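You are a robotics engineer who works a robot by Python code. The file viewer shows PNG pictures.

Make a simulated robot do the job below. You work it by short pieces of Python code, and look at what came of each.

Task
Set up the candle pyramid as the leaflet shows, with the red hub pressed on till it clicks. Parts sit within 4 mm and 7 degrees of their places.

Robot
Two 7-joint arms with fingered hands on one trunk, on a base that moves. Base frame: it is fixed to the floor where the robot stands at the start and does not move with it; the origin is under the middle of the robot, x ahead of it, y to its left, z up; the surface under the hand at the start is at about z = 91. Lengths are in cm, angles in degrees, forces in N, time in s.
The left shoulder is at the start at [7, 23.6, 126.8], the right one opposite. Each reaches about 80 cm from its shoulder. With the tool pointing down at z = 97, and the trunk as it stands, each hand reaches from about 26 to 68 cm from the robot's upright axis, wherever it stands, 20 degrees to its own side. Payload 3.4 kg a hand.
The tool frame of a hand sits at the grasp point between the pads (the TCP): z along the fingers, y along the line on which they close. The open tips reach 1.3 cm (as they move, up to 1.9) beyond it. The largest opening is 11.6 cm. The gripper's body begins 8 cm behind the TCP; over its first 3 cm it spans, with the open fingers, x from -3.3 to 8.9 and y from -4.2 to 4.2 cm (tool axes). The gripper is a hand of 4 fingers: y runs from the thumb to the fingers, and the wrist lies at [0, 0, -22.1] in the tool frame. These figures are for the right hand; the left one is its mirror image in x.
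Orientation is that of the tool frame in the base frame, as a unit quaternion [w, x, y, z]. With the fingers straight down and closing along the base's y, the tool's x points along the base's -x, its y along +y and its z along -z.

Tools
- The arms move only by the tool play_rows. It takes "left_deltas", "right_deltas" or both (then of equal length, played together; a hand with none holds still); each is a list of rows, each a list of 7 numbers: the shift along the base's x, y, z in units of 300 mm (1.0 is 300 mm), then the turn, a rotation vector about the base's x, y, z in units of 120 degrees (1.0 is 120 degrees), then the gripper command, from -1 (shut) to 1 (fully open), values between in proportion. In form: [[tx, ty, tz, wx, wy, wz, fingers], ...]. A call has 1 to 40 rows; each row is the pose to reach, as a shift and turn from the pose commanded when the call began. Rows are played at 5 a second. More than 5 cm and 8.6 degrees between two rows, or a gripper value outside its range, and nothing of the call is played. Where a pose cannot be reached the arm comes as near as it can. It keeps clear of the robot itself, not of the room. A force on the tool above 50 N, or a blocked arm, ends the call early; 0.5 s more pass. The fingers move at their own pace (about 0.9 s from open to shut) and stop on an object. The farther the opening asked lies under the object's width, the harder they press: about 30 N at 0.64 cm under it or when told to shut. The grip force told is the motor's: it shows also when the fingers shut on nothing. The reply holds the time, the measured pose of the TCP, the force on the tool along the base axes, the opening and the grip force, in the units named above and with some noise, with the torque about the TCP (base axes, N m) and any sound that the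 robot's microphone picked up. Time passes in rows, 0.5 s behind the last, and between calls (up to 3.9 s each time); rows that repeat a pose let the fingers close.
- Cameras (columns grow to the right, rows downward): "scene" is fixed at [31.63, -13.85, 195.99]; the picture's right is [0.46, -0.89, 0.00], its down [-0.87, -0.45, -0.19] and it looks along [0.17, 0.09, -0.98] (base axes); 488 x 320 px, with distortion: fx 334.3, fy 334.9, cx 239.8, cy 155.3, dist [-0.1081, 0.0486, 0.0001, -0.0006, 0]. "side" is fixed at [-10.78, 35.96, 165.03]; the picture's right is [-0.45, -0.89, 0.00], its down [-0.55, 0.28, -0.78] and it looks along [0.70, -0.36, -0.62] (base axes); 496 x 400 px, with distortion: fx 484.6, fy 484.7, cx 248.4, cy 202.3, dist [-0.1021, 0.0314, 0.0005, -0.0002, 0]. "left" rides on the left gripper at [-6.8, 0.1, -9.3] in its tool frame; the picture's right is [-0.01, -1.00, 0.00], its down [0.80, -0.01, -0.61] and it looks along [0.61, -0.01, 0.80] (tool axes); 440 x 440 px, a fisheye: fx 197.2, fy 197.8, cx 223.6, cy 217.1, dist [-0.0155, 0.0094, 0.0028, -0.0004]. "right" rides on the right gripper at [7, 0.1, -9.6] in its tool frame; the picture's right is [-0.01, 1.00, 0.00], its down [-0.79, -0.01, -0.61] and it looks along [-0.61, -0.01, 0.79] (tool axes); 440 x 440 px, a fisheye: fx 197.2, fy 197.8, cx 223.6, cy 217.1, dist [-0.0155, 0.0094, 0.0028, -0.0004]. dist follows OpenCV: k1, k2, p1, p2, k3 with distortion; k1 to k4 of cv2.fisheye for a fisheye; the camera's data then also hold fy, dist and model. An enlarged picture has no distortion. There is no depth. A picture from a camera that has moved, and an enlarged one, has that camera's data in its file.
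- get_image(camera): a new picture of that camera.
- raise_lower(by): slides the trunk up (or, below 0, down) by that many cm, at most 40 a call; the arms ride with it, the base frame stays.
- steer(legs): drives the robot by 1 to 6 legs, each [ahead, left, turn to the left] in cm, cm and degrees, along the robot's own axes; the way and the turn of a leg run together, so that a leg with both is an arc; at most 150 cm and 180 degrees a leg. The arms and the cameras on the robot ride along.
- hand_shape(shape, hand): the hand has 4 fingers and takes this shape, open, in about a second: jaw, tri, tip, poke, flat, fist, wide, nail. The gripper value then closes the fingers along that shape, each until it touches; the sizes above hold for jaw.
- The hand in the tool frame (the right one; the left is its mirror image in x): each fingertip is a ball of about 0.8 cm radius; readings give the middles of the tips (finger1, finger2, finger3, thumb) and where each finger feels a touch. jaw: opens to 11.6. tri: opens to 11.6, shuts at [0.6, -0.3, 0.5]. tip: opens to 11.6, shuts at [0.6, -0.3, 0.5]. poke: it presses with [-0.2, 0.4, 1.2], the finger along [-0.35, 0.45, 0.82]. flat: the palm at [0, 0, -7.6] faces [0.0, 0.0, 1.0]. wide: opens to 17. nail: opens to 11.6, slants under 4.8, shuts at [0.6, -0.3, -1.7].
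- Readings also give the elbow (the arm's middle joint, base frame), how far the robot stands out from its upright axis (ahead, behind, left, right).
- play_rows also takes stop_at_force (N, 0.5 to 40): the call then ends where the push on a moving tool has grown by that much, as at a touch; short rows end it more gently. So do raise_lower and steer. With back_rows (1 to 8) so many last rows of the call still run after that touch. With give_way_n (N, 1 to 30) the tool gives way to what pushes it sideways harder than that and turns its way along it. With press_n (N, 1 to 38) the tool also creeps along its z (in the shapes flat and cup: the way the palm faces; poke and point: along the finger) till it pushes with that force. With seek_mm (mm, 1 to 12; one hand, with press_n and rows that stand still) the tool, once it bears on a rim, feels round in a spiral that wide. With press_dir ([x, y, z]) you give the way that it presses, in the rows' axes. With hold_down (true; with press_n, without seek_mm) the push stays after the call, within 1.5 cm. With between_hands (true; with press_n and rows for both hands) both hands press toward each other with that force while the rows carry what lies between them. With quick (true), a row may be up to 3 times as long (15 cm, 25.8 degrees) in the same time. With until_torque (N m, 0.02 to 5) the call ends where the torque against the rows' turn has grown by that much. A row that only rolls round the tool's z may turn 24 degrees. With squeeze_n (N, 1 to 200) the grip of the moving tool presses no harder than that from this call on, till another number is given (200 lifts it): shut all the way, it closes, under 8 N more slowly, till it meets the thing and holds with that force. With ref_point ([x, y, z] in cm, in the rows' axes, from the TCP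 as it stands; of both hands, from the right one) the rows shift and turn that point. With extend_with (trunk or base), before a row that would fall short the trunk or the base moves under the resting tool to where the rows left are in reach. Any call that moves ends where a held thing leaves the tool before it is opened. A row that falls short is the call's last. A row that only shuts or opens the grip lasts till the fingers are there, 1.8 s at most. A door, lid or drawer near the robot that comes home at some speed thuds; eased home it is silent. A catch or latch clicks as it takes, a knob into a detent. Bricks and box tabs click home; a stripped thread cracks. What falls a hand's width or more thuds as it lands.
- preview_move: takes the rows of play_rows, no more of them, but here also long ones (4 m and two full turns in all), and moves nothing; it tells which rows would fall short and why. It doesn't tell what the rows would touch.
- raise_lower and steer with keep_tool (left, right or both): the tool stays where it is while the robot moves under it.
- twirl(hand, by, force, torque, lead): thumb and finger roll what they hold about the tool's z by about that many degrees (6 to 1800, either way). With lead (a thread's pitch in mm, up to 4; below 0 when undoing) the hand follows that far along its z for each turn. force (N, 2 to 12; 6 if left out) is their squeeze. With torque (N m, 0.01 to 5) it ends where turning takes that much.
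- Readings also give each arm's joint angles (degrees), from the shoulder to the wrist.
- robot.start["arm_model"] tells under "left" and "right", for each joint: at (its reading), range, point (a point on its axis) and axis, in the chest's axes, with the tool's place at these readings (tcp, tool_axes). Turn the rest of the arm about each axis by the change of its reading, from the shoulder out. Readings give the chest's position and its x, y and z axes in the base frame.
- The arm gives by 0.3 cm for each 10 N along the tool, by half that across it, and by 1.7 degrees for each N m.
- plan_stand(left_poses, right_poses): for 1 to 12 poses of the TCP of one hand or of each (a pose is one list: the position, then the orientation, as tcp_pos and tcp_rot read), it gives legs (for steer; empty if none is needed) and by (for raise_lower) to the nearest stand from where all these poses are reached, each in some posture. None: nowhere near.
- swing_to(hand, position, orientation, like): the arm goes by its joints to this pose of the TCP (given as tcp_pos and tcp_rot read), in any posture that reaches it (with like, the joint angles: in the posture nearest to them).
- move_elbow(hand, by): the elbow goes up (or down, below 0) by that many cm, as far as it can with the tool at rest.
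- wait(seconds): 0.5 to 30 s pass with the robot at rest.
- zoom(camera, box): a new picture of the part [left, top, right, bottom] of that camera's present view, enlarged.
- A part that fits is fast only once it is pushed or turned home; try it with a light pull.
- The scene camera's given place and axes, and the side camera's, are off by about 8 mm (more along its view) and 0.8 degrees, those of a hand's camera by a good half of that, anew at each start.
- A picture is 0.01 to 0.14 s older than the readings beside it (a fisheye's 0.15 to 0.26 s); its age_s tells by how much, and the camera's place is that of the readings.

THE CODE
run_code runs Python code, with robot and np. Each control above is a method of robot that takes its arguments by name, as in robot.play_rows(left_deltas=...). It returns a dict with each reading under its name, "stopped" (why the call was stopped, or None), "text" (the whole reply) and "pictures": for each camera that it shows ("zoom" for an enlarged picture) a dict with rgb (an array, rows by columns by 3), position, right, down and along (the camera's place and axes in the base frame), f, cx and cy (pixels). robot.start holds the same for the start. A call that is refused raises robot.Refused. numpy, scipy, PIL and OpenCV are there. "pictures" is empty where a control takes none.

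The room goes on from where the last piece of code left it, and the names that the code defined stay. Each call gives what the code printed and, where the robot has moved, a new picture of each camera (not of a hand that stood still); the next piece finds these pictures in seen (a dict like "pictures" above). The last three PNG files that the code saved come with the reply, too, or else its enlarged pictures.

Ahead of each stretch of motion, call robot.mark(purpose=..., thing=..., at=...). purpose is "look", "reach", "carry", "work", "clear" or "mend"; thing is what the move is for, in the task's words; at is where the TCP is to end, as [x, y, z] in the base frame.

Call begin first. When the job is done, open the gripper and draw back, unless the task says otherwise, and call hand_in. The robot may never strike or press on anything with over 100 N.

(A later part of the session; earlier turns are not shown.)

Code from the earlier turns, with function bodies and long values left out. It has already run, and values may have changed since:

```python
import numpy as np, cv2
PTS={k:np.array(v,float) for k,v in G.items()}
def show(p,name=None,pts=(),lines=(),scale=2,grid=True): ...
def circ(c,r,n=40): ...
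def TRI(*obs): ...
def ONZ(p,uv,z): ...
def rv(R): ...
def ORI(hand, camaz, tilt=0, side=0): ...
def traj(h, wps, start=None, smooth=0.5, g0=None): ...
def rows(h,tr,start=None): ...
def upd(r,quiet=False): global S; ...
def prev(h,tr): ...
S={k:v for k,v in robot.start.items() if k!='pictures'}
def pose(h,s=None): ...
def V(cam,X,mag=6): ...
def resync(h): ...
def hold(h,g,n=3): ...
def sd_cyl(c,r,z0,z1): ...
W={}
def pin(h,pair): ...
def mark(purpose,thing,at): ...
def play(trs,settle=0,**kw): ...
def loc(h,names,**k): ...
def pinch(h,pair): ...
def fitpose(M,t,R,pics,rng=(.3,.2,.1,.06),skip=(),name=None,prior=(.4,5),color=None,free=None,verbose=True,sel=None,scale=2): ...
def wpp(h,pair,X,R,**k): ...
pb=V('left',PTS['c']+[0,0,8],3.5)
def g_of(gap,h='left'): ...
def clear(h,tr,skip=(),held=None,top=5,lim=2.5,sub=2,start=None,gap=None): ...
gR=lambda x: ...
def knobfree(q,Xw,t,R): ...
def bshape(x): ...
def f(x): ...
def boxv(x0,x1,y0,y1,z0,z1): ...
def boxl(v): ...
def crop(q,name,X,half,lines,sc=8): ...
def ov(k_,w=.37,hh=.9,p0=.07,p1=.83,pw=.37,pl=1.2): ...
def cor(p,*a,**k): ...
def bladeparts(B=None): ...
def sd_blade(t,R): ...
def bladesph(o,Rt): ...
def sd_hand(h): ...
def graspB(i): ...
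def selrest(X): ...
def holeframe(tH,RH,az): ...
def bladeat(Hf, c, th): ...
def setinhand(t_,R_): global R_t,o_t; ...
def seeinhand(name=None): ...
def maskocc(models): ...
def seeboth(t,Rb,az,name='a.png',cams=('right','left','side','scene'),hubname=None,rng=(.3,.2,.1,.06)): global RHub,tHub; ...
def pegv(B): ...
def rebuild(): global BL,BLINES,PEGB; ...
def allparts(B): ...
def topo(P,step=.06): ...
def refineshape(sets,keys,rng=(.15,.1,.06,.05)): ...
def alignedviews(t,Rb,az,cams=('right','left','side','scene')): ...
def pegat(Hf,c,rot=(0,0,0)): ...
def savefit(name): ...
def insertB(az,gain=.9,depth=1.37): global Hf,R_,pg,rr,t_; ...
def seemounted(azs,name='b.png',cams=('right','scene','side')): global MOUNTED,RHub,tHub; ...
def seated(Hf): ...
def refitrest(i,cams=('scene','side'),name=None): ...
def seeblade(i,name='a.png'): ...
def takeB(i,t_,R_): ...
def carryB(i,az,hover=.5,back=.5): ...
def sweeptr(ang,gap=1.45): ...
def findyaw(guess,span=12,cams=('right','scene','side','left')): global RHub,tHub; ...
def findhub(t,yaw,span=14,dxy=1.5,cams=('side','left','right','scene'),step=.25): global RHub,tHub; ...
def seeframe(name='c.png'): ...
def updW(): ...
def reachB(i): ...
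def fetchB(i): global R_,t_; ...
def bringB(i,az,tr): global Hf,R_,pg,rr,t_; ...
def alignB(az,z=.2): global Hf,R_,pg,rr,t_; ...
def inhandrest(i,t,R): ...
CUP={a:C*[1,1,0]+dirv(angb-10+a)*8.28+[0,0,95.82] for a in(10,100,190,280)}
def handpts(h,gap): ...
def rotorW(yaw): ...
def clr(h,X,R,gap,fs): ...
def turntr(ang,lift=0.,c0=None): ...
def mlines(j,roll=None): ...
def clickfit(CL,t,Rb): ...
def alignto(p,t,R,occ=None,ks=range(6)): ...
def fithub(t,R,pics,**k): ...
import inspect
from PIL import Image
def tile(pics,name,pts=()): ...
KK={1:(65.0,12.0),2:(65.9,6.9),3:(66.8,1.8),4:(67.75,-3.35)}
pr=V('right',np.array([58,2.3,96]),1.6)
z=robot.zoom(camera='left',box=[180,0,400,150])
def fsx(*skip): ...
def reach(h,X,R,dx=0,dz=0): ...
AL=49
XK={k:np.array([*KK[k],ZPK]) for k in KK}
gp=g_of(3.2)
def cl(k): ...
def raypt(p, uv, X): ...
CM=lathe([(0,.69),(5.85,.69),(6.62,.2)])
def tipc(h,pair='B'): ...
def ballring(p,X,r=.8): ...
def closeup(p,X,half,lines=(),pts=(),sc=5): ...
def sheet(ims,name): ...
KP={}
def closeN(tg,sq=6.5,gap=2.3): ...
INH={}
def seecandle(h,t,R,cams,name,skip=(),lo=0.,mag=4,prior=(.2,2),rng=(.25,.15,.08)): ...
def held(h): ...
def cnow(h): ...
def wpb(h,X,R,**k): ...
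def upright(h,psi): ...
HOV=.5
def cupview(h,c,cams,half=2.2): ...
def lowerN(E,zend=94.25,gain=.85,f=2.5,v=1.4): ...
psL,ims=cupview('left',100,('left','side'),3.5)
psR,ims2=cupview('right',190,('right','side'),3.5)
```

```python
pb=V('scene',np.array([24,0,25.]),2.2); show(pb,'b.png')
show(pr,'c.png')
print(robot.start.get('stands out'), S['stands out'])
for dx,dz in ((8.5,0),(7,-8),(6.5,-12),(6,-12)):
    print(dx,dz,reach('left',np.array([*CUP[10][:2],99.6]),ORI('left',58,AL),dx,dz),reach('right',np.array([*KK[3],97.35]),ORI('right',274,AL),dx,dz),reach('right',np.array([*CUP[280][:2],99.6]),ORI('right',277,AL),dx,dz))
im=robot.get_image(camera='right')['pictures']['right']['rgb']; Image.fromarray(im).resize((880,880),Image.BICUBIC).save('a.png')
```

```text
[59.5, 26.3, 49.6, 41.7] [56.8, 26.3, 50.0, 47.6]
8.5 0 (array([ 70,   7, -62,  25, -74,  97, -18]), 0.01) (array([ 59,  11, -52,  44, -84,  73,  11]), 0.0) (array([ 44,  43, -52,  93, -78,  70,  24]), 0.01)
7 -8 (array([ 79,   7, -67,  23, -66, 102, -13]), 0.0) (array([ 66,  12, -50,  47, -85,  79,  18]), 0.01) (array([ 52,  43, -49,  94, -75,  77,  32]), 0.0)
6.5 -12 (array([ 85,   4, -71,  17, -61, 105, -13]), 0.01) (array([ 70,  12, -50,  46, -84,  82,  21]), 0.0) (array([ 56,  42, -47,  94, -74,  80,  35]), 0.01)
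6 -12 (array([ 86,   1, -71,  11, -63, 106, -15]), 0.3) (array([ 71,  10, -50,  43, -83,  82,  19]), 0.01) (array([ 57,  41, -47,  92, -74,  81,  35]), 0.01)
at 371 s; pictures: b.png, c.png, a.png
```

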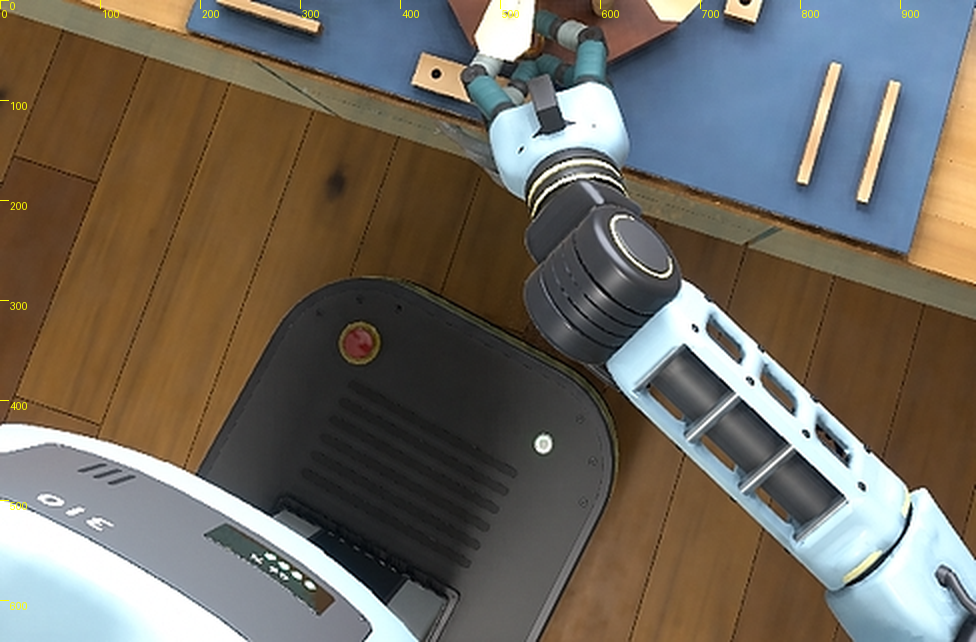

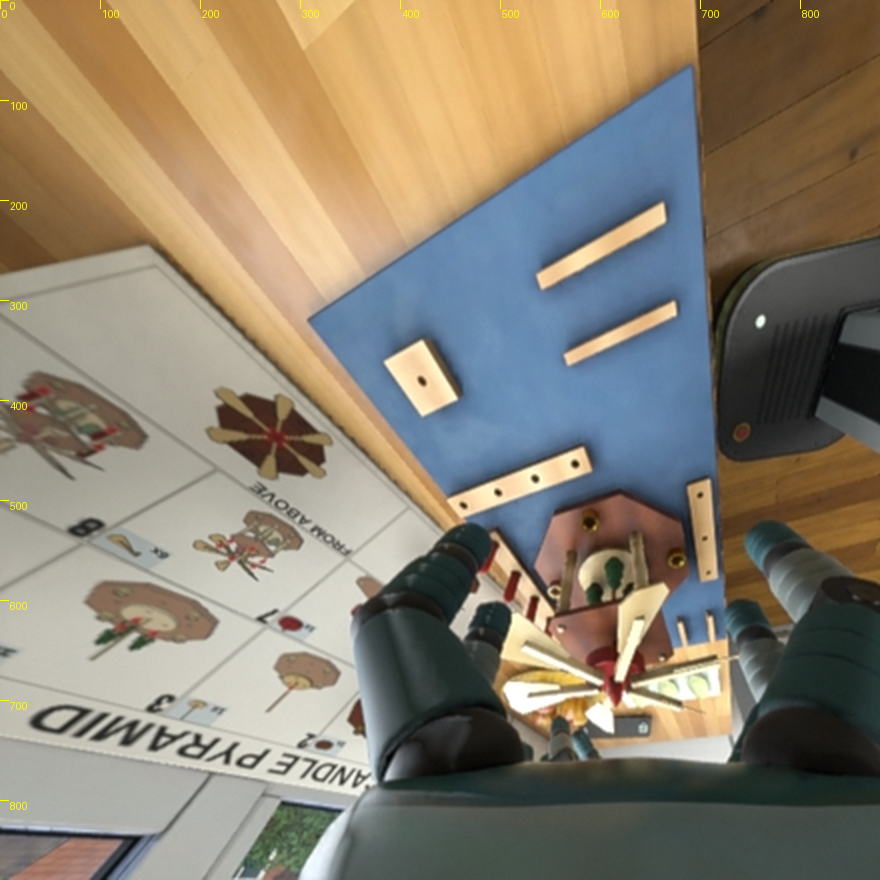

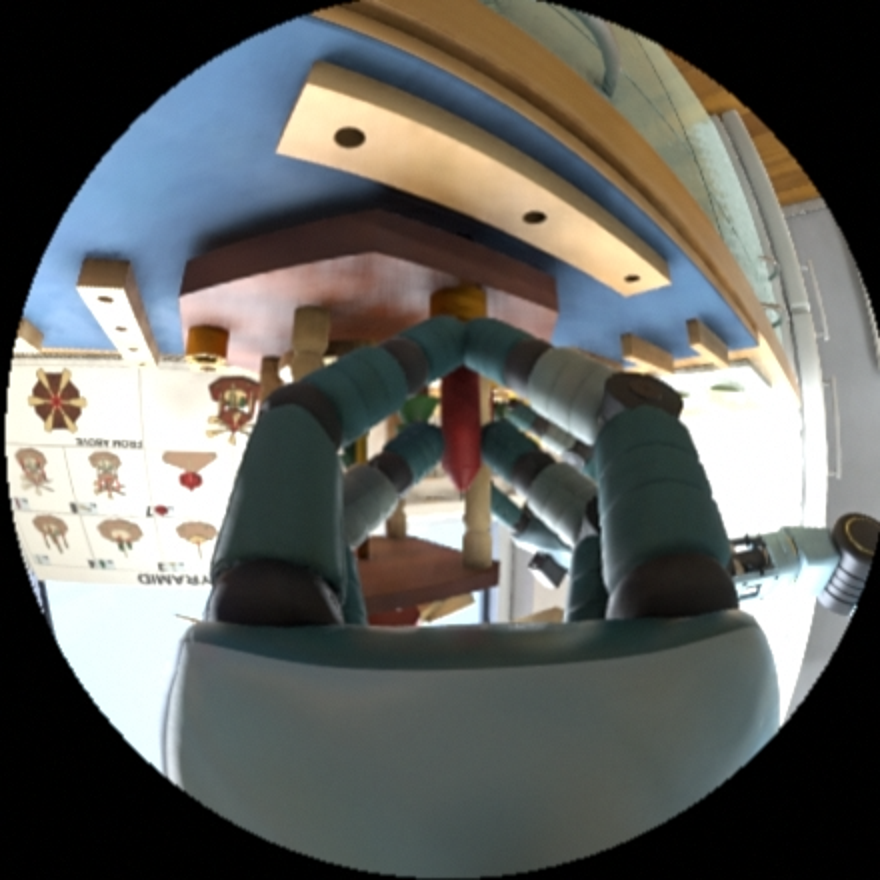

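```python
print(TRI((pb,(360,343)),(pr,(742,432))),TRI((pb,(542,443)),(pr,(761,321))))
for z in (0,10): print(z,[ONZ(pb,uv,z) for uv in [(0,22),(330,113),(750,247),(976,315)]])
for z in (10,20,28): print(z,[ONZ(pb,uv,z) for uv in [(340,278),(385,276),(420,284),(520,335),(595,385),(618,450)]])
print('edge',[ONZ(pb,uv,91.9) for uv in [(100,12),(700,195),(976,285)]])
print('handle',[ONZ(pb,uv,z) for uv in [(440,133),(490,172)] for z in (50,80)])
```

```text
(array([13.782, 11.933, 24.734]), array([0.045, 0.045])) (array([ 13.677, -12.202,  24.525]), array([0.155, 0.155]))
0 [array([25.888, 81.963,  0.   ]), array([36.075, 34.637,  0.   ]), array([ 46.438, -24.673,   0.   ]), array([ 52.322, -55.339,   0.   ])]
10 [array([26.201, 77.034, 10.   ]), array([35.864, 32.144, 10.   ]), array([ 45.694, -24.114,  10.   ]), array([ 51.275, -53.202,  10.   ])]
10 [array([18.075, 20.466, 10.   ]), array([20.948, 15.495, 10.   ]), array([22.136, 11.046, 10.   ]), array([22.448, -3.254, 10.   ]), array([ 21.412, -14.502,  10.   ]), array([ 15.802, -20.677,  10.   ])]
20 [array([18.83 , 18.607, 20.   ]), array([21.547, 13.905, 20.   ]), array([22.671,  9.697, 20.   ]), array([22.965, -3.826, 20.   ]), array([ 21.986, -14.464,  20.   ]), array([ 16.68 , -20.305,  20.   ])]
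28 [array([19.433, 17.119, 28.   ]), array([22.026, 12.633, 28.   ]), array([23.098,  8.618, 28.   ]), array([23.379, -4.285, 28.   ]), array([ 22.444, -14.434,  28.   ]), array([ 17.382, -20.007,  28.   ])]
edge [array([32.812, 30.51 , 91.9  ]), array([ 41.239, -14.73 ,  91.9  ]), array([ 44.585, -34.834,  91.9  ])]
handle [array([38.416, 11.197, 50.   ]), array([37.078,  5.998, 80.   ]), array([37.286,  4.784, 50.   ]), array([36.183,  0.918, 80.   ])]
at 371 s; pictures: none, as the robot has not moved
```

```python
W['C100']=sd_cyl(CUP[100][:2],.7,94.4,101.3); W['C190']=sd_cyl(CUP[190][:2],.7,94.4,101.3)
DX=9.5; g3=g_of(3.0)
bl=pinch('left','B'); br=pinch('right','B')
trL=hold('left',g3,3)+traj('left',[wpp('left','B',bl+[-.6,3.4,.2],pose('left')[1],v=5),wpp('left','B',[56,17,101.5],ORI('left',95,AL),v=5)],g0=g3)
trR=hold('right',g3,3)+traj('right',[wpp('right','B',br+[-2.5,-2.6,.1],pose('right')[1],v=7),wpp('right','B',[44,-8,101],ORI('right',238,AL),v=12),wpp('right','B',[51,-12.8,101.5],ORI('right',256,AL),v=12),wpp('right','B',[57.3,-12,101.5],ORI('right',272,AL),v=10)],g0=g3)
for h,tr in (('left',trL),('right',trR)):
    clear(h,tr[2:],top=7,start=pose(h)); prev(h,tr)
    p,R,g=tr[-1]; clear(h,[(p+[x,0,0],R,g) for x in np.linspace(0,DX+1.5,8)],start=(p,R),lim=5)
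```

```text
clearance (13 rows): B/C100 0.6@1, A/cup100 1.6@0, A/C100 1.7@0, A/base 1.9@0
15 rows; every row is in reach
clearance (8 rows): cam/fruit 1.6@7
clearance (17 rows): B/C190 0.8@1, B/Pnr 1.6@0, A/cup190 1.6@0, A/base 1.7@0, A/C190 1.8@0, block/M2 2.5@0
19 rows; every row is in reach
clearance (8 rows): wrist/spinner 2.1@7, A/prack 4.9@0
at 371 s; pictures: scene, side
```

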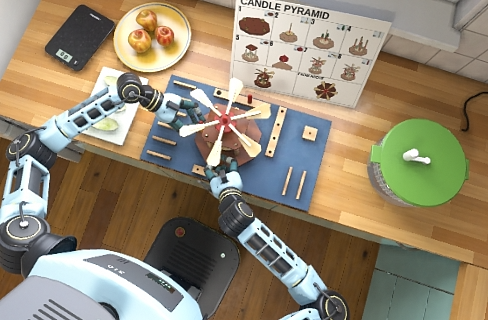

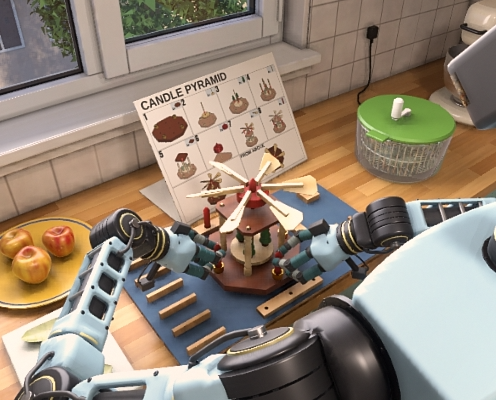

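```python
trL=hold('left',g3,3)+traj('left',[wpp('left','B',bl+[-.6,3.4,.2],pose('left')[1],v=5),wpp('left','B',[55.7,15.2,102],ORI('left',98,AL),v=4)],g0=g3)
trR=hold('right',g3,3)+traj('right',[wpp('right','B',br+[-2.5,-2.6,.1],pose('right')[1],v=7),wpp('right','B',[44,-7.5,101],ORI('right',237,AL),v=12),wpp('right','B',[50.5,-11,101.5],ORI('right',253,AL),v=12),wpp('right','B',[56.8,-9.8,101.5],ORI('right',267,AL),v=10)],g0=g3)
for h,tr in (('left',trL),('right',trR)):
    clear(h,tr[2:],top=7,start=pose(h))
    p,R,g=tr[-1]; clear(h,[(p+[x,0,0],R,g) for x in np.linspace(0,DX+1.5,8)],start=(p,R),lim=5)
mark('clear','candles',trL[-1][0]); r=play({'left':trL,'right':trR})
```

```text
clearance (14 rows): B/C100 0.6@1, A/cup100 1.6@0, A/C100 1.7@0, A/base 1.9@0
clearance (8 rows): B/C100 3.2@0, cam/fruit 3.6@7
clearance (16 rows): B/C190 0.8@1, B/Pnr 1.6@0, A/cup190 1.6@0, A/base 1.7@0, A/C190 1.8@0, block/M2 2.5@0
clearance (8 rows): wrist/spinner 4.2@7, A/prack 4.5@0
t 375.5 left stopped:  | pos [55.46, 16.76, 100.84] F [0.5, 0.3, -0.6] T [0.02, 0.02, 0.0] gap 3.06 grip 0.0
  q [46.8, 45.7, -45.2, 79.4, -76.1, 71.5, 23.2] elbow [23.45, 41.82, 114.45] chest z 127.27
  est [ 55.486  16.75  100.844] est-aim [ 0.007 -0.023 -0.046] rot err [-0.056 -0.016  0.088]
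t 375.5 right stopped:  | pos [56.54, -11.32, 100.32] F [0.6, 0.0, -1.0] T [0.02, -0.02, 0.03] gap 2.93 grip 0.0
  q [60.8, 40.5, -65.1, 71.8, -66.4, 66.3, 19.0] elbow [27.01, -39.16, 117.12] chest z 127.27
  est [ 56.632 -11.321 100.344] est-aim [-0.085  0.065 -0.046] rot err [ 0.074  0.281 -0.019]
at 376 s; pictures: scene, right, left, side
```

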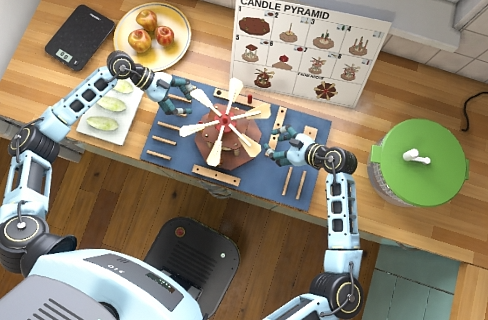

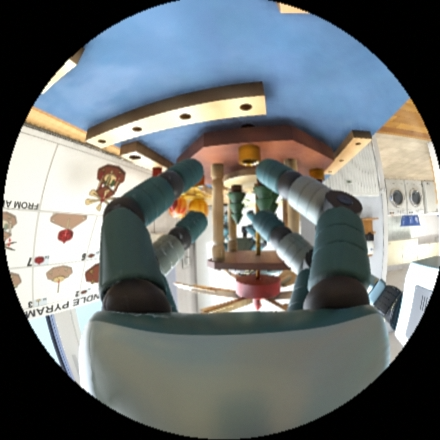

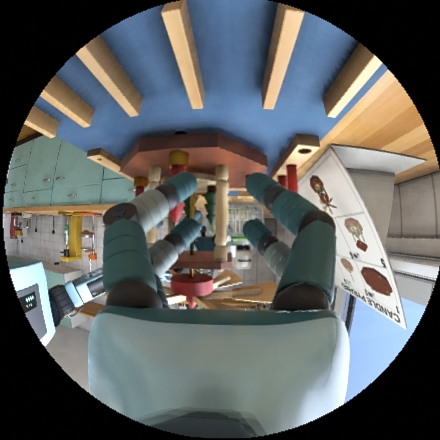

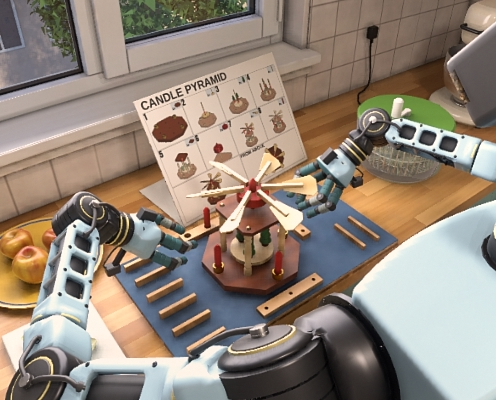

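```python
def seeseated(c,cams,name):
    t=np.array([*CUP[c][:2],94.45]); pics=[V(cm,t+[0,0,3.5],6 if cm in('scene','side') else 4) for cm in cams]
    t_,R_=fitpose(CM,t,np.eye(3),pics,rng=(.4,.25,.15,.08),skip=['C%d'%c],name=name,prior=(.2,4),sel=lambda X:X[:,2]>1.7)
    print('cup',c,'foot - cup',t_-[*CUP[c][:2],94.36]); return t_,R_
seeseated(100,('side','left'),'b.png'); seeseated(190,('side','scene','right'),'c.png')
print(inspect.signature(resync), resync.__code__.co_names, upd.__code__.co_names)
mark('reach','candles',pose('left')[0]+[DX,0,0])
pre={h:pose(h) for h in ('left','right')}
r=robot.steer(legs=[[DX,0,0]]); print(r['text'])
```

```text
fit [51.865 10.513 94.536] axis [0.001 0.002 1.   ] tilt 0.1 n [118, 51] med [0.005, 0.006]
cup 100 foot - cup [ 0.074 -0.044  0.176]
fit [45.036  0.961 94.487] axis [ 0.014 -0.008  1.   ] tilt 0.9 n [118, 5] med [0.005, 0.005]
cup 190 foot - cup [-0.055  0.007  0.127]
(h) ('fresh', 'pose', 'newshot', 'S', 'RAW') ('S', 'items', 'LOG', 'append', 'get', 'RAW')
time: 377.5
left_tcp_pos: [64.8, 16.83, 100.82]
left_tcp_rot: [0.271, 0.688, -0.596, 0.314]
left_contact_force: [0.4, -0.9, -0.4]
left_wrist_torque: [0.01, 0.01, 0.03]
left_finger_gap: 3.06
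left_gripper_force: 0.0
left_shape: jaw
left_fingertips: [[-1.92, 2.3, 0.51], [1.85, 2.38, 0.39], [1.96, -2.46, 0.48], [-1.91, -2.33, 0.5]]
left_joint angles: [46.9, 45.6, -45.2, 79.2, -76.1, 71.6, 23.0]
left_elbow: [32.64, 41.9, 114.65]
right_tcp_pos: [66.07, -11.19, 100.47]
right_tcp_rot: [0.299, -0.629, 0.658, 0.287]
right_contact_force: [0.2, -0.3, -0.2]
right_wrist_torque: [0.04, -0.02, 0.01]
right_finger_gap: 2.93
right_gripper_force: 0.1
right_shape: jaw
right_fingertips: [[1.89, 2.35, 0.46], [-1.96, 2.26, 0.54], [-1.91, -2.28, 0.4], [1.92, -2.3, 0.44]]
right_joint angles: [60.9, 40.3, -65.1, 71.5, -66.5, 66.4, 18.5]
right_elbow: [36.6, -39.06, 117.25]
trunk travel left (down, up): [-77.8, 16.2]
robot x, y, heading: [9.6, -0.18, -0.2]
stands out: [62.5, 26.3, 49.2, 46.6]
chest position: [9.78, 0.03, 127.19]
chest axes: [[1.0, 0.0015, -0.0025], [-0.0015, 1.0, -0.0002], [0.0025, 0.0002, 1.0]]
at 378 s; pictures: scene, right, left, side, b.png, c.png
```

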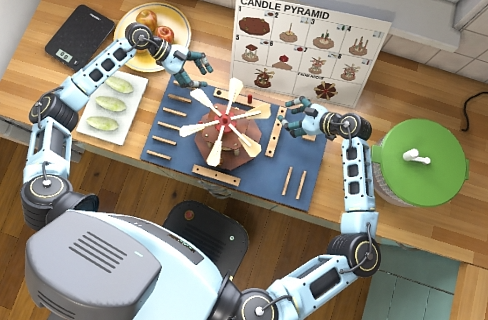

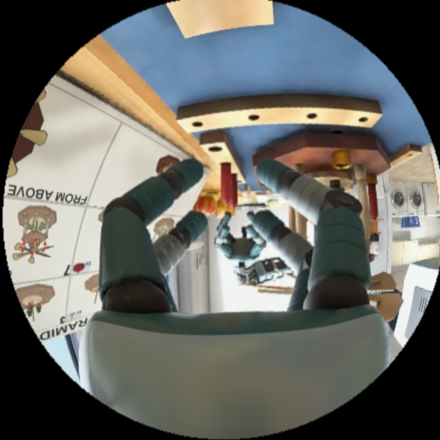

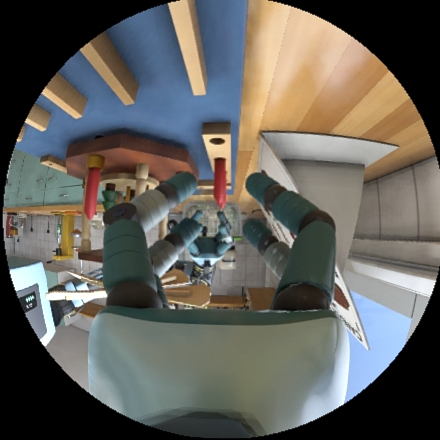

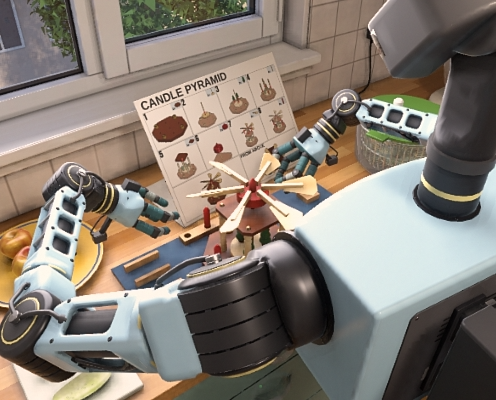

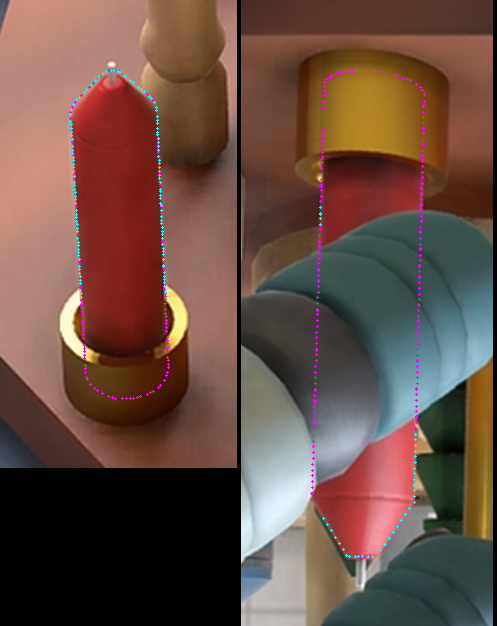

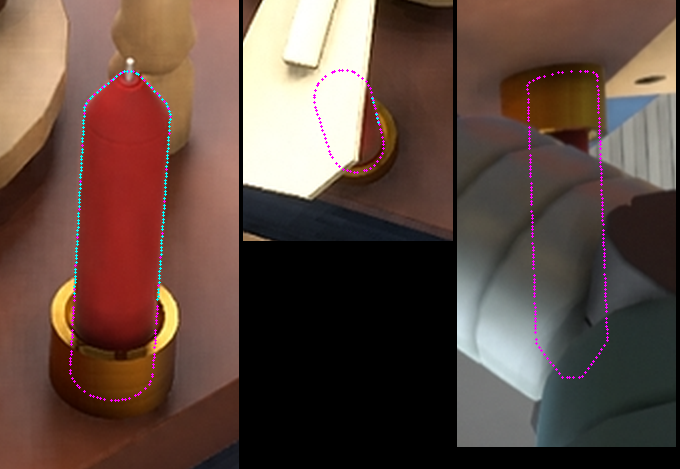

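```python
upd(r)
for h in ('left','right'):
    resync(h); print(h,pose(h)[0],pose(h)[0]-pre[h][0],rv(pose(h)[1]@pre[h][1].T))
try: loc('right',['q1','q2','q3','q4'])
except Exception as e: print('loc',e)
for h,k in (('left',2),('right',3)):
    t=np.array([*KK[k],92.15]); t[:2]=PTS['K%d'%k][:2]
    pics=[V(h,t+[0,0,3.5],6),V('scene',t+[0,0,4],6),V('side',t+[0,0,4],6)]
    KP[k]=fitpose(CM,t,np.eye(3),pics,rng=(.25,.15,.08),skip=['K%d'%k],name='b%d.png'%k,prior=(.2,1.5),sel=lambda X:X[:,2]>1.5)
    t,R=KP[k]; print(k,'axis at pinch height',t+R[:,2]*5.2)
```

```text
left [ 64.805  16.835 100.864] [9.32  0.085 0.02 ] [ 0.053 -0.056  0.111]
right [ 66.147 -11.148 100.43 ] [9.515 0.173 0.086] [-0.031 -0.244  0.456]
pnp right 4 [ 0.019 -0.107 -0.102 -0.063  0.037 -0.015] max res 0.4
  located [ 66.166 -11.256 100.328] -aim [ 9.45   0.13  -0.061] [-0.02   0.076  0.422]
fit [65.872  6.944 92.208] axis [-0.004  0.002  1.   ] tilt 0.2 n [214, 113] med [0.005, 0.005]
2 axis at pinch height [65.853  6.952 97.408]
fit [66.842  1.787 92.145] axis [0.005 0.001 1.   ] tilt 0.3 n [228, 51, 3] med [0.006, 0.011, 0.009]
3 axis at pinch height [66.868  1.79  97.345]
at 378 s; pictures: b2.png, b3.png
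```

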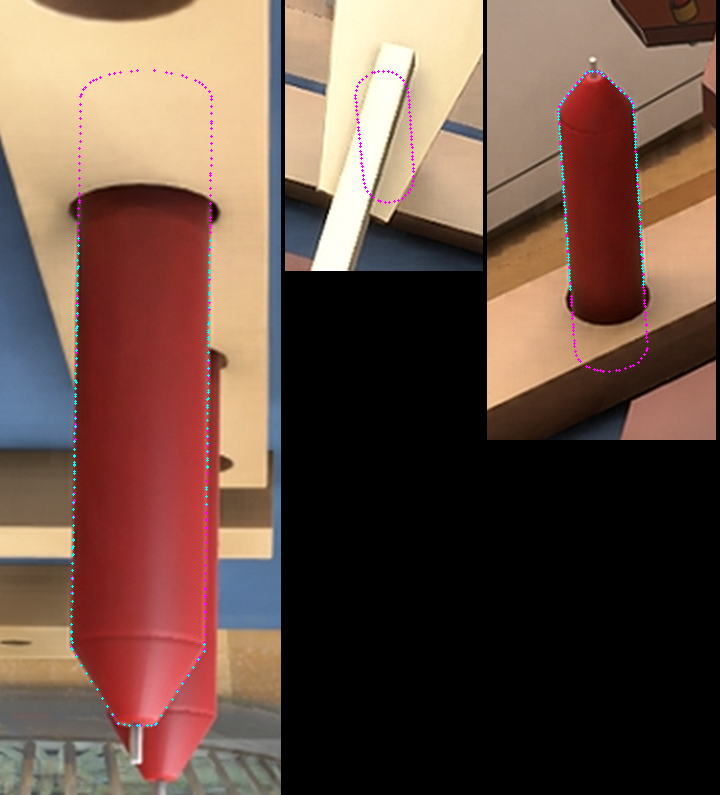

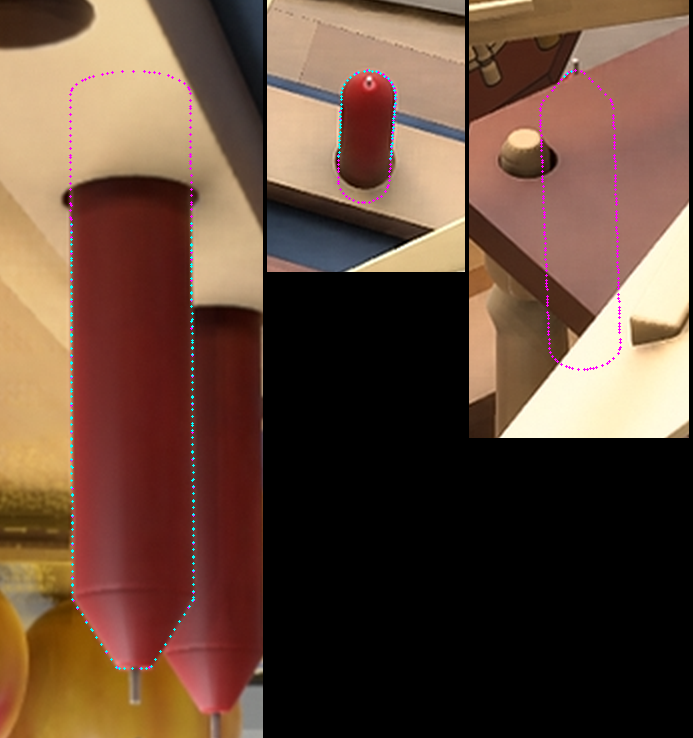

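```python
RL2=ORI('left',92,AL); RR2=ORI('right',277,AL)
XK[2]=np.array([65.88,6.94,97.42]); XK[3]=np.array([66.86,1.79,97.40])
trL=traj('left',[wpp('left','B',XK[2]+[0,1.2,2.6],RL2,g=gp,v=7),wpp('left','B',XK[2]+[0,0,.6],RL2,v=4)])
trR=traj('right',[wpp('right','B',XK[3]+[.1,-1.2,2.6],RR2,g=gp,v=9),wpp('right','B',XK[3]+[0,0,.6],RR2,v=4)])
clear('left',trL,top=7); clear('right',trR,top=7)
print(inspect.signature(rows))
def prev2(T):
    n=max(len(t) for t in T.values()); a={}
    for h,t in T.items():
        t=t+[t[-1]]*(n-len(t)); p0,R0=pose(h)
        a[h+'_deltas']=[list((p-p0)/30)+list(rv(R@R0.T)/120)+[float(g)] for p,R,g in t]
    print(robot.preview_move(**a)['text'])
prev2({'left':trL+[(trL[-1][0]-[0,0,.6],RL2,gp)],'right':trR+[(trR[-1][0]-[0,0,.6],RR2,gp)]})
```

```text
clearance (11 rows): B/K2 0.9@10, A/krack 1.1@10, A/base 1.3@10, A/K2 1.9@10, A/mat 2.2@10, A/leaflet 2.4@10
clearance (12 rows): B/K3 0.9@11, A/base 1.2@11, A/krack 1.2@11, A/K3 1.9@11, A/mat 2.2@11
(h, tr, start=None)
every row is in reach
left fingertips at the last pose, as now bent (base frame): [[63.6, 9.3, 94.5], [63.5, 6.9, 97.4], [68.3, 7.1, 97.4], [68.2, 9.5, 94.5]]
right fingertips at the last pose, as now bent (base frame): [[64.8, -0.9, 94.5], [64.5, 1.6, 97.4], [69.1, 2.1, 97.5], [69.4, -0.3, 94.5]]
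at 378 s; pictures: scene, side
```

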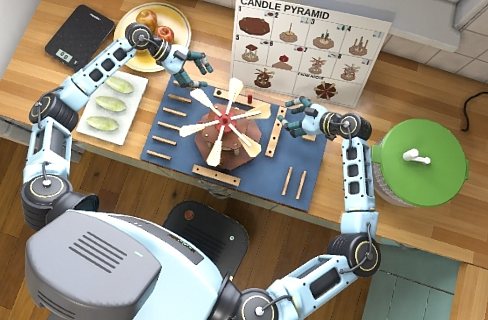

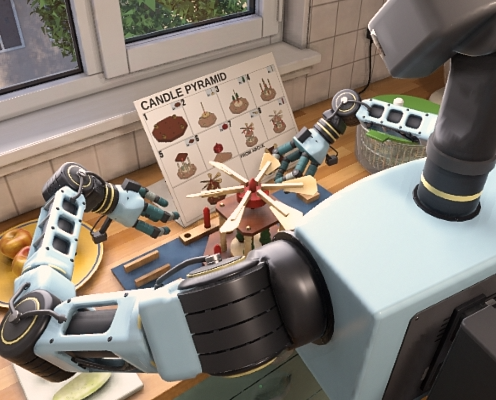

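```python
mark('reach','candles',trL[-1][0]); r=play({'left':trL,'right':trR},settle=3)
ims=[]
for h,k in (('left',2),('right',3)):
    pics=[V(h,XK[k]-[0,0,1.5],4),V('scene',XK[k],6),V('side',XK[k],6)]
    KP[k]=fitpose(CM,*KP[k],pics,rng=(.25,.15,.08),skip=['K%d'%k],name='b%d.png'%k,prior=(.2,1.5),sel=lambda X:X[:,2]>1.5)
    t,R=KP[k]; print(k,'axis at pinch height',t+R[:,2]*5.25,'pinch',pinch(h,'B'),'tilt',rv(R))
    ims.append(closeup(pics[2 if k==2 else 1],XK[k],3.5,lines=[ballring(pics[2 if k==2 else 1],X) for X in tipc(h)+tipc(h,'A')],pts=[t+R[:,2]*7.0]))
    if k==2: ims.append(closeup(pics[1],XK[k],3.5,lines=[ballring(pics[1],X) for X in tipc(h)+tipc(h,'A')],pts=[t+R[:,2]*7.0]))
sheet(ims,'a.png')
```

```text
t 381.4 left stopped:  | pos [66.03, 8.58, 96.83] F [-0.12, 0.0, 0.0] T [-0.02, 0.03, -0.01] gap 3.14 grip 0.0
  q [50.3, 31.6, -51.2, 68.6, -80.6, 69.9, 19.1] elbow [36.78, 36.05, 112.85] chest z 127.09
  est [65.956  8.562 96.863] est-aim [ 0.132  0.035 -0.046] rot err [-0.004  0.056  0.152]
t 381.4 right stopped:  | pos [66.94, 0.27, 96.82] F [-0.01, -0.29, 0.2] T [0.03, 0.01, 0.0] gap 3.11 grip 0.1
  q [64.0, 17.0, -68.6, 49.6, -68.6, 68.4, 9.8] elbow [41.24, -28.9, 116.03] chest z 127.09
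  est [67.01   0.248 96.901] est-aim [-0.043  0.034  0.012] rot err [ 0.305 -0.129 -0.072]
fit [65.998  6.888 92.158] axis [-0.003  0.003  1.   ] tilt 0.2 n [219, 55] med [0.004, 0.006]
2 axis at pinch height [65.985  6.905 97.408] pinch [66.017  6.976 97.974] tilt [-0.182 -0.144 -0.   ]
fit [66.901  1.791 92.119] axis [0.001 0.004 1.   ] tilt 0.2 n [240, 47, 5] med [0.004, 0.013, 0.015]
3 axis at pinch height [66.906  1.81  97.369] pinch [66.816  1.819 98.02 ] tilt [-0.204  0.056  0.   ]
at 381 s; pictures: scene, right, left, side, b2.png, b3.png, a.png
```

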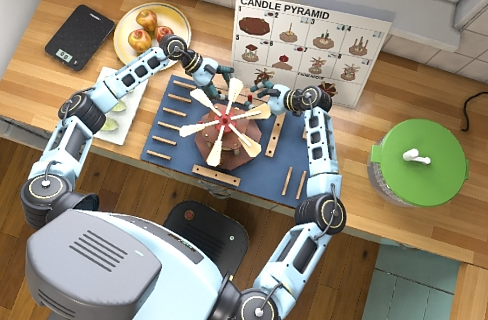

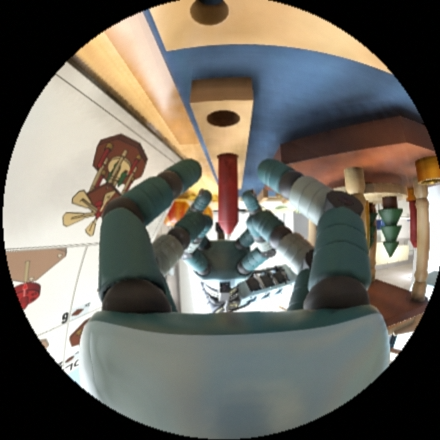

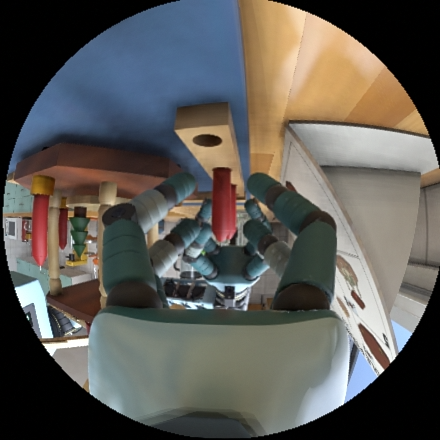

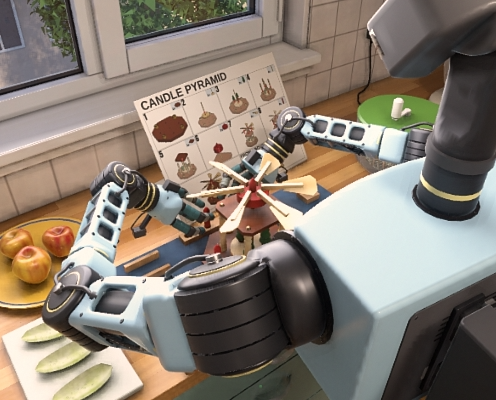

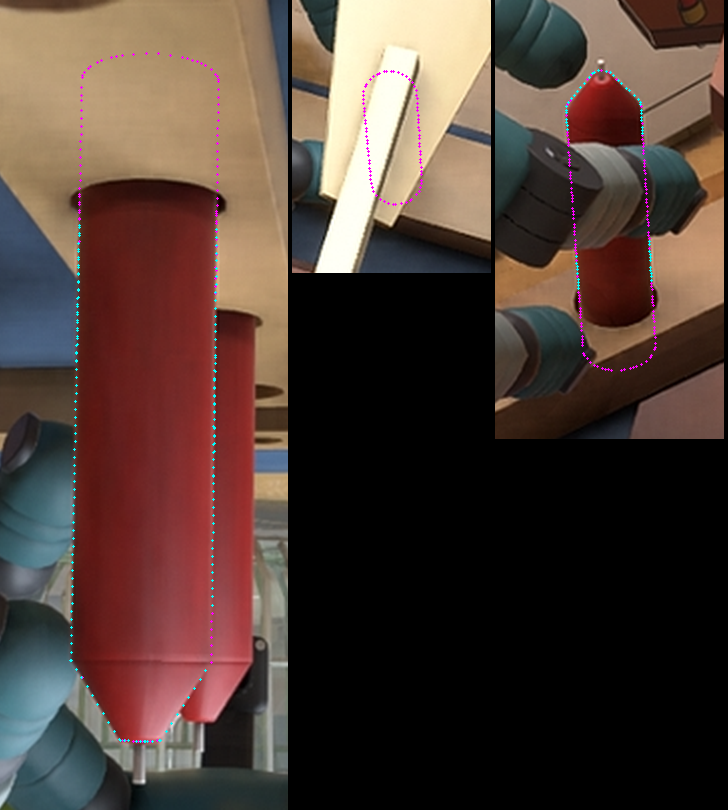

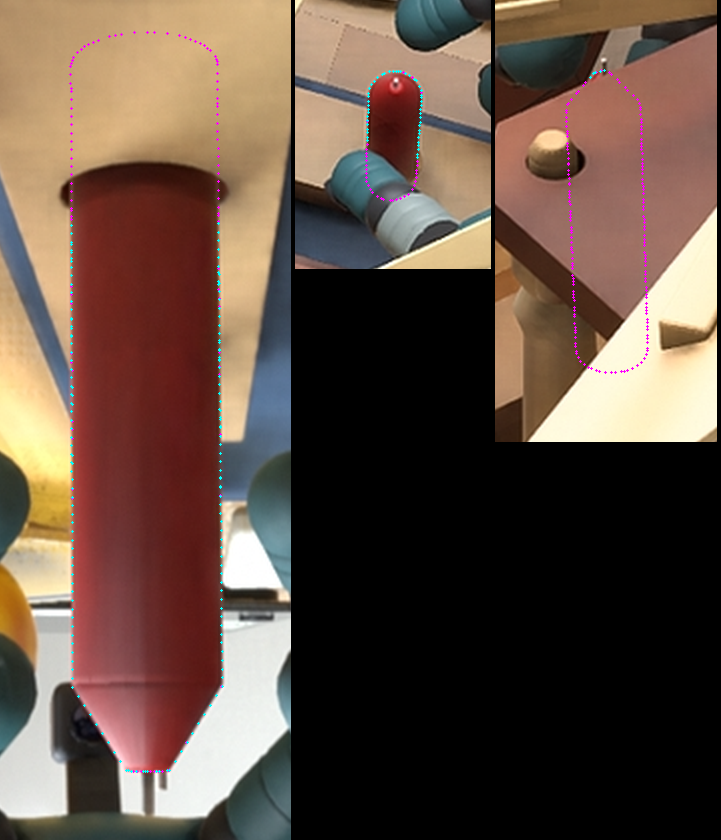

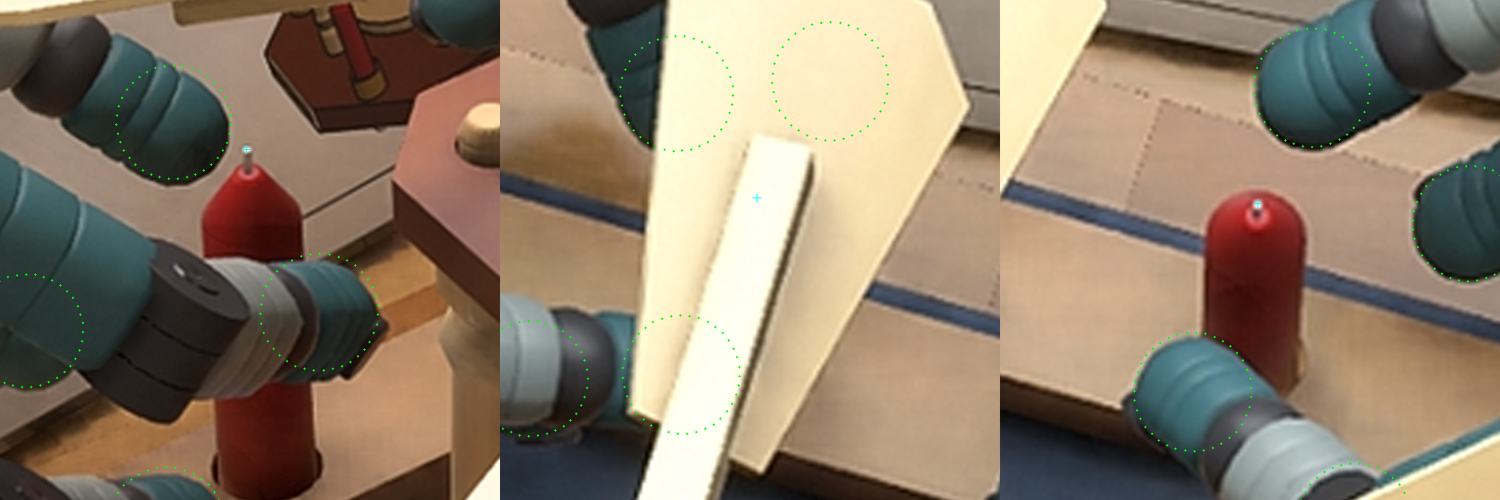

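```python
mark('reach','candles',(XK[2]-RL2@pin('left','B')))
r=closeN({'left':[65.985,6.915,97.42],'right':[66.906,1.81,97.40]})
KP[2]=seecandle('left',*KP[2],('left','side'),'b1.png',['K2'],1.5)
KP[3]=seecandle('right',*KP[3],('right','scene'),'b4.png',['K3'],1.5)
W.pop('K2'); W.pop('K3')
b2=KP[2][0]; b3=KP[3][0]
trL=traj('left',[wpb('left',b2+[0,0,2.4],pose('left')[1],v=4.5),wpb('left',[65.3,6.8,96.3],upright('left',76),v=4),wpb('left',[62.9,5.3,96.4],upright('left',59),v=4),wpb('left',CUP[10]+[0,0,HOV],upright('left',57),v=3)])
trR=traj('right',[wpb('right',b3+[0,0,2.4],pose('right')[1],v=4.5),wpb('right',[66,-3,96.2],upright('right',277),v=8),wpb('right',[60,-8.3,96.7],upright('right',277),v=9),wpb('right',CUP[280]+[.6,-1,HOV+.1],upright('right',277),v=7),wpb('right',CUP[280]+[0,0,HOV],upright('right',277),v=4)])
for h,tr,b in (('left',trL,b2),('right',trR,b3)):
    print([np.round(p+R@INH[h][0]-b,2).tolist() for p,R,g in tr[:5]]); clear(h,tr,held=held(h),top=9,gap=1.0,skip=[('held','krack'),('held','mat')])
prev2({'left':trL,'right':trR})
```

```text
t 384.2 left stopped:  | pos [65.7, 8.39, 96.32] F [0.14, 0.15, -0.13] T [0.01, -0.03, 0.02] gap 0.21 grip 6.4
  q [50.0, 31.2, -51.3, 68.0, -80.7, 69.5, 18.5] elbow [36.05, 35.98, 112.67] chest z 127.09
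  | left_touch: [-, [1.85, 0.68, 0.54], [1.75, -0.75, 0.42], -]
  | right_touch: [-, [-1.92, 0.73, 0.52], [-1.89, -0.7, 0.52], -]
  est [65.899  8.494 96.3  ] est-aim [-0.03  -0.017 -0.01 ] rot err [-0.003  0.027  0.008]
t 384.2 right stopped:  | pos [66.91, 0.16, 96.33] F [-0.28, 0.0, -0.06] T [-0.01, -0.02, 0.02] gap 0.1 grip 6.5
  q [63.7, 16.4, -68.6, 48.0, -68.5, 68.5, 8.6] elbow [41.18, -28.88, 116.21] chest z 127.09
  | left_touch: [-, [1.85, 0.68, 0.54], [1.75, -0.75, 0.42], -]
  | right_touch: [-, [-1.92, 0.73, 0.52], [-1.89, -0.7, 0.52], -]
  est [67.053  0.216 96.304] est-aim [-0.033 -0.025  0.022] rot err [0.015 0.003 0.028]
left tips [[-1.92, 0.61, 0.41], [1.92, 1.25, 0.4], [1.89, -1.27, 0.4], [-1.9, -0.5, 0.39]] [None, [1.85, 0.68, 0.54], [1.75, -0.75, 0.42], None]
right tips [[1.8, 0.65, 0.38], [-1.87, 1.18, 0.47], [-1.9, -1.26, 0.4], [1.84, -0.37, 0.37]] [None, [-1.92, 0.73, 0.52], [-1.89, -0.7, 0.52], None]
fit [65.986  6.914 92.208] axis [-0.006  0.004  1.   ] tilt 0.4 n [88, 55] med [0.009, 0.013]
left bottom [65.986  6.914 92.208] tilt [-0.207 -0.337] pinch at 5.2 off axis [ 0.005 -0.026  0.   ]
fit [66.905  1.742 92.142] axis [-0.003  0.008  1.   ] tilt 0.5 n [99, 35] med [0.006, 0.001]
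right bottom [66.905  1.742 92.142] tilt [-0.478 -0.174] pinch at 5.28 off axis [-0.03 -0.   -0.  ]
[[0.0, -0.0, 0.17], [0.0, -0.0, 0.66], [-0.0, -0.0, 1.44], [-0.08, -0.02, 2.25], [-0.26, -0.06, 3.01]]
clearance (15 rows): A/krack 0.4@0, held/cup10 0.5@14, B/plate 1.1@14, B/Pfl 1.4@14, block/M5 1.7@14, A/mat 1.7@0, held/base 1.9@14, A/base 2.0@0, A/cup10 2.5@14
[[0.0, 0.0, 0.2], [0.0, 0.0, 0.75], [-0.01, -0.03, 1.59], [-0.1, -0.52, 2.35], [-0.3, -1.59, 2.95]]
clearance (18 rows): A/krack 0.5@0, held/cup280 0.5@17, A/mat 1.7@0, A/base 1.9@0, held/base 1.9@17, A/cup280 2.5@17
every row is in reach
left fingertips at the last pose, as now bent (base frame): [[62.2, 6.3, 98.7], [60.3, 4.5, 101.6], [62.4, 3.1, 101.5], [63.1, 5.7, 98.7]]
right fingertips at the last pose, as now bent (base frame): [[54.3, -8.3, 98.7], [53.5, -5.8, 101.6], [56.0, -5.6, 101.6], [55.4, -8.1, 98.7]]
at 384 s; pictures: scene, right, left, side, b1.png, b4.png
```

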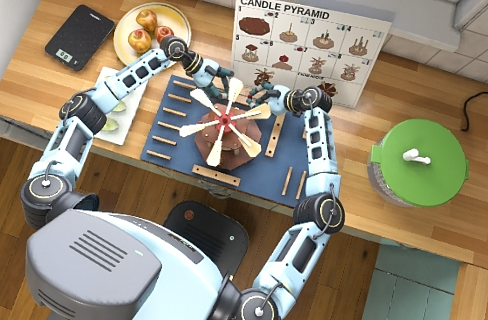

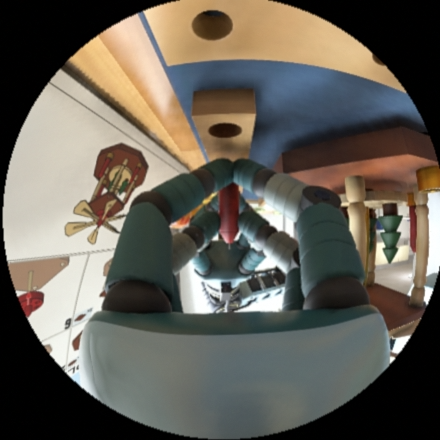

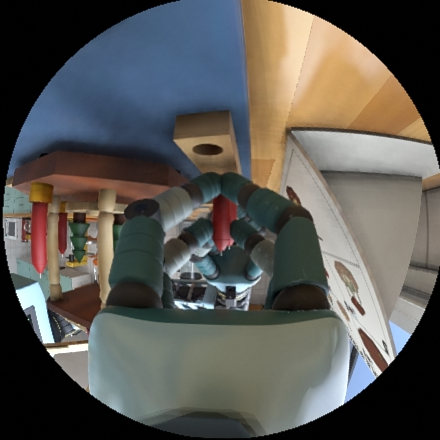

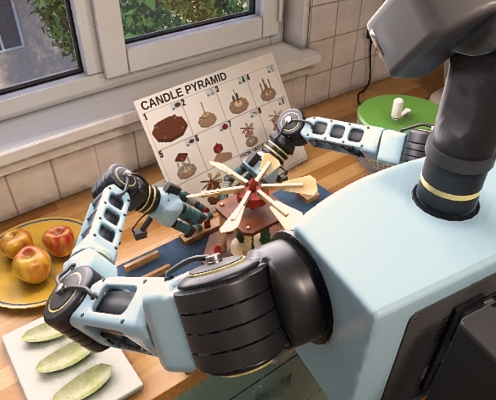

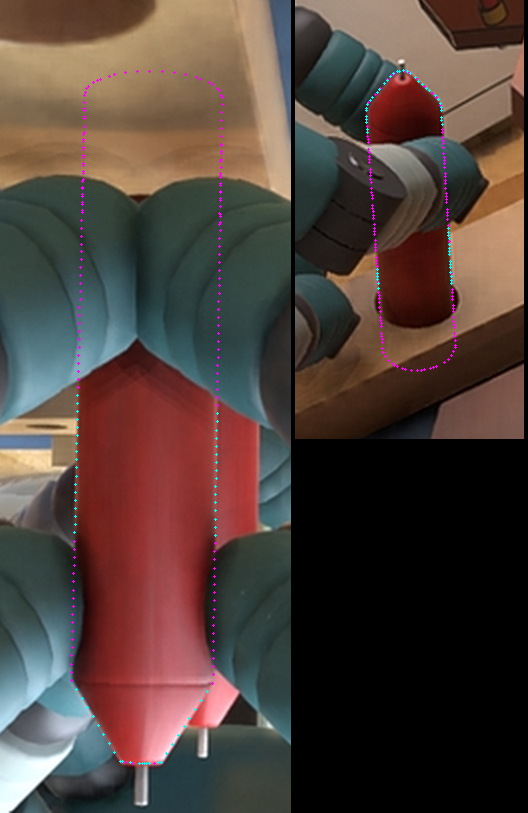

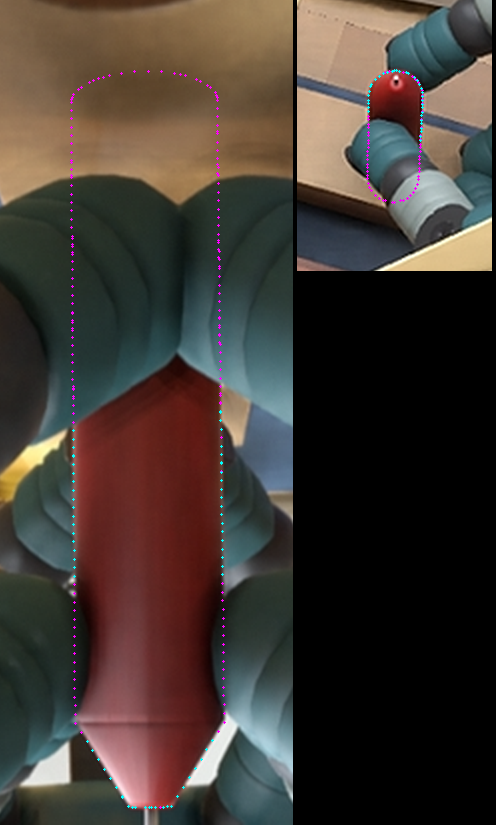

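```python
mark('carry','candles',trL[-1][0]); r=play({'left':trL,'right':trR},settle=4)
psL,ims=cupview('left',10,('left','right','scene')); sheet(ims,'a.png')
psR,ims=cupview('right',280,('right','left','scene')); sheet(ims,'b.png')
print(cnow('left')[0]-CUP[10],cnow('right')[0]-CUP[280])
```

```text
t 389.5 left stopped:  | pos [62.21, 5.11, 100.39] F [0.02, -0.05, -0.2] T [0.01, -0.02, 0.03] gap 0.21 grip 6.4
  q [66.0, 13.4, -56.9, 40.6, -77.3, 98.4, -9.2] elbow [41.64, 27.62, 117.79] chest z 127.13
  | left_touch: [-, [1.84, 0.71, 0.51], [1.8, -0.75, 0.35], -]
  | right_touch: [-, [-1.82, 0.65, 0.48], [-1.96, -0.65, 0.55], -]
  est [ 62.233   5.148 100.405] est-aim [-0.01  -0.025 -0.013] rot err [-0.077  0.011 -0.115]
t 389.5 right stopped:  | pos [54.8, -7.22, 100.48] F [-0.02, 0.12, 0.03] T [0.04, -0.02, 0.0] gap 0.03 grip 7.1
  q [54.3, 50.8, -66.3, 99.1, -68.5, 61.3, 24.7] elbow [32.98, -42.97, 116.99] chest z 127.13
  | left_touch: [-, [1.84, 0.71, 0.51], [1.8, -0.75, 0.35], -]
  | right_touch: [-, [-1.82, 0.65, 0.48], [-1.96, -0.65, 0.55], -]
  est [ 54.862  -7.264 100.471] est-aim [0.005 0.044 0.003] rot err [-0.047  0.102 -0.062]
[-0.013 -0.029  0.489] [-0.001  0.041  0.502]
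at 390 s; pictures: scene, right, left, side, a.png, b.png
```

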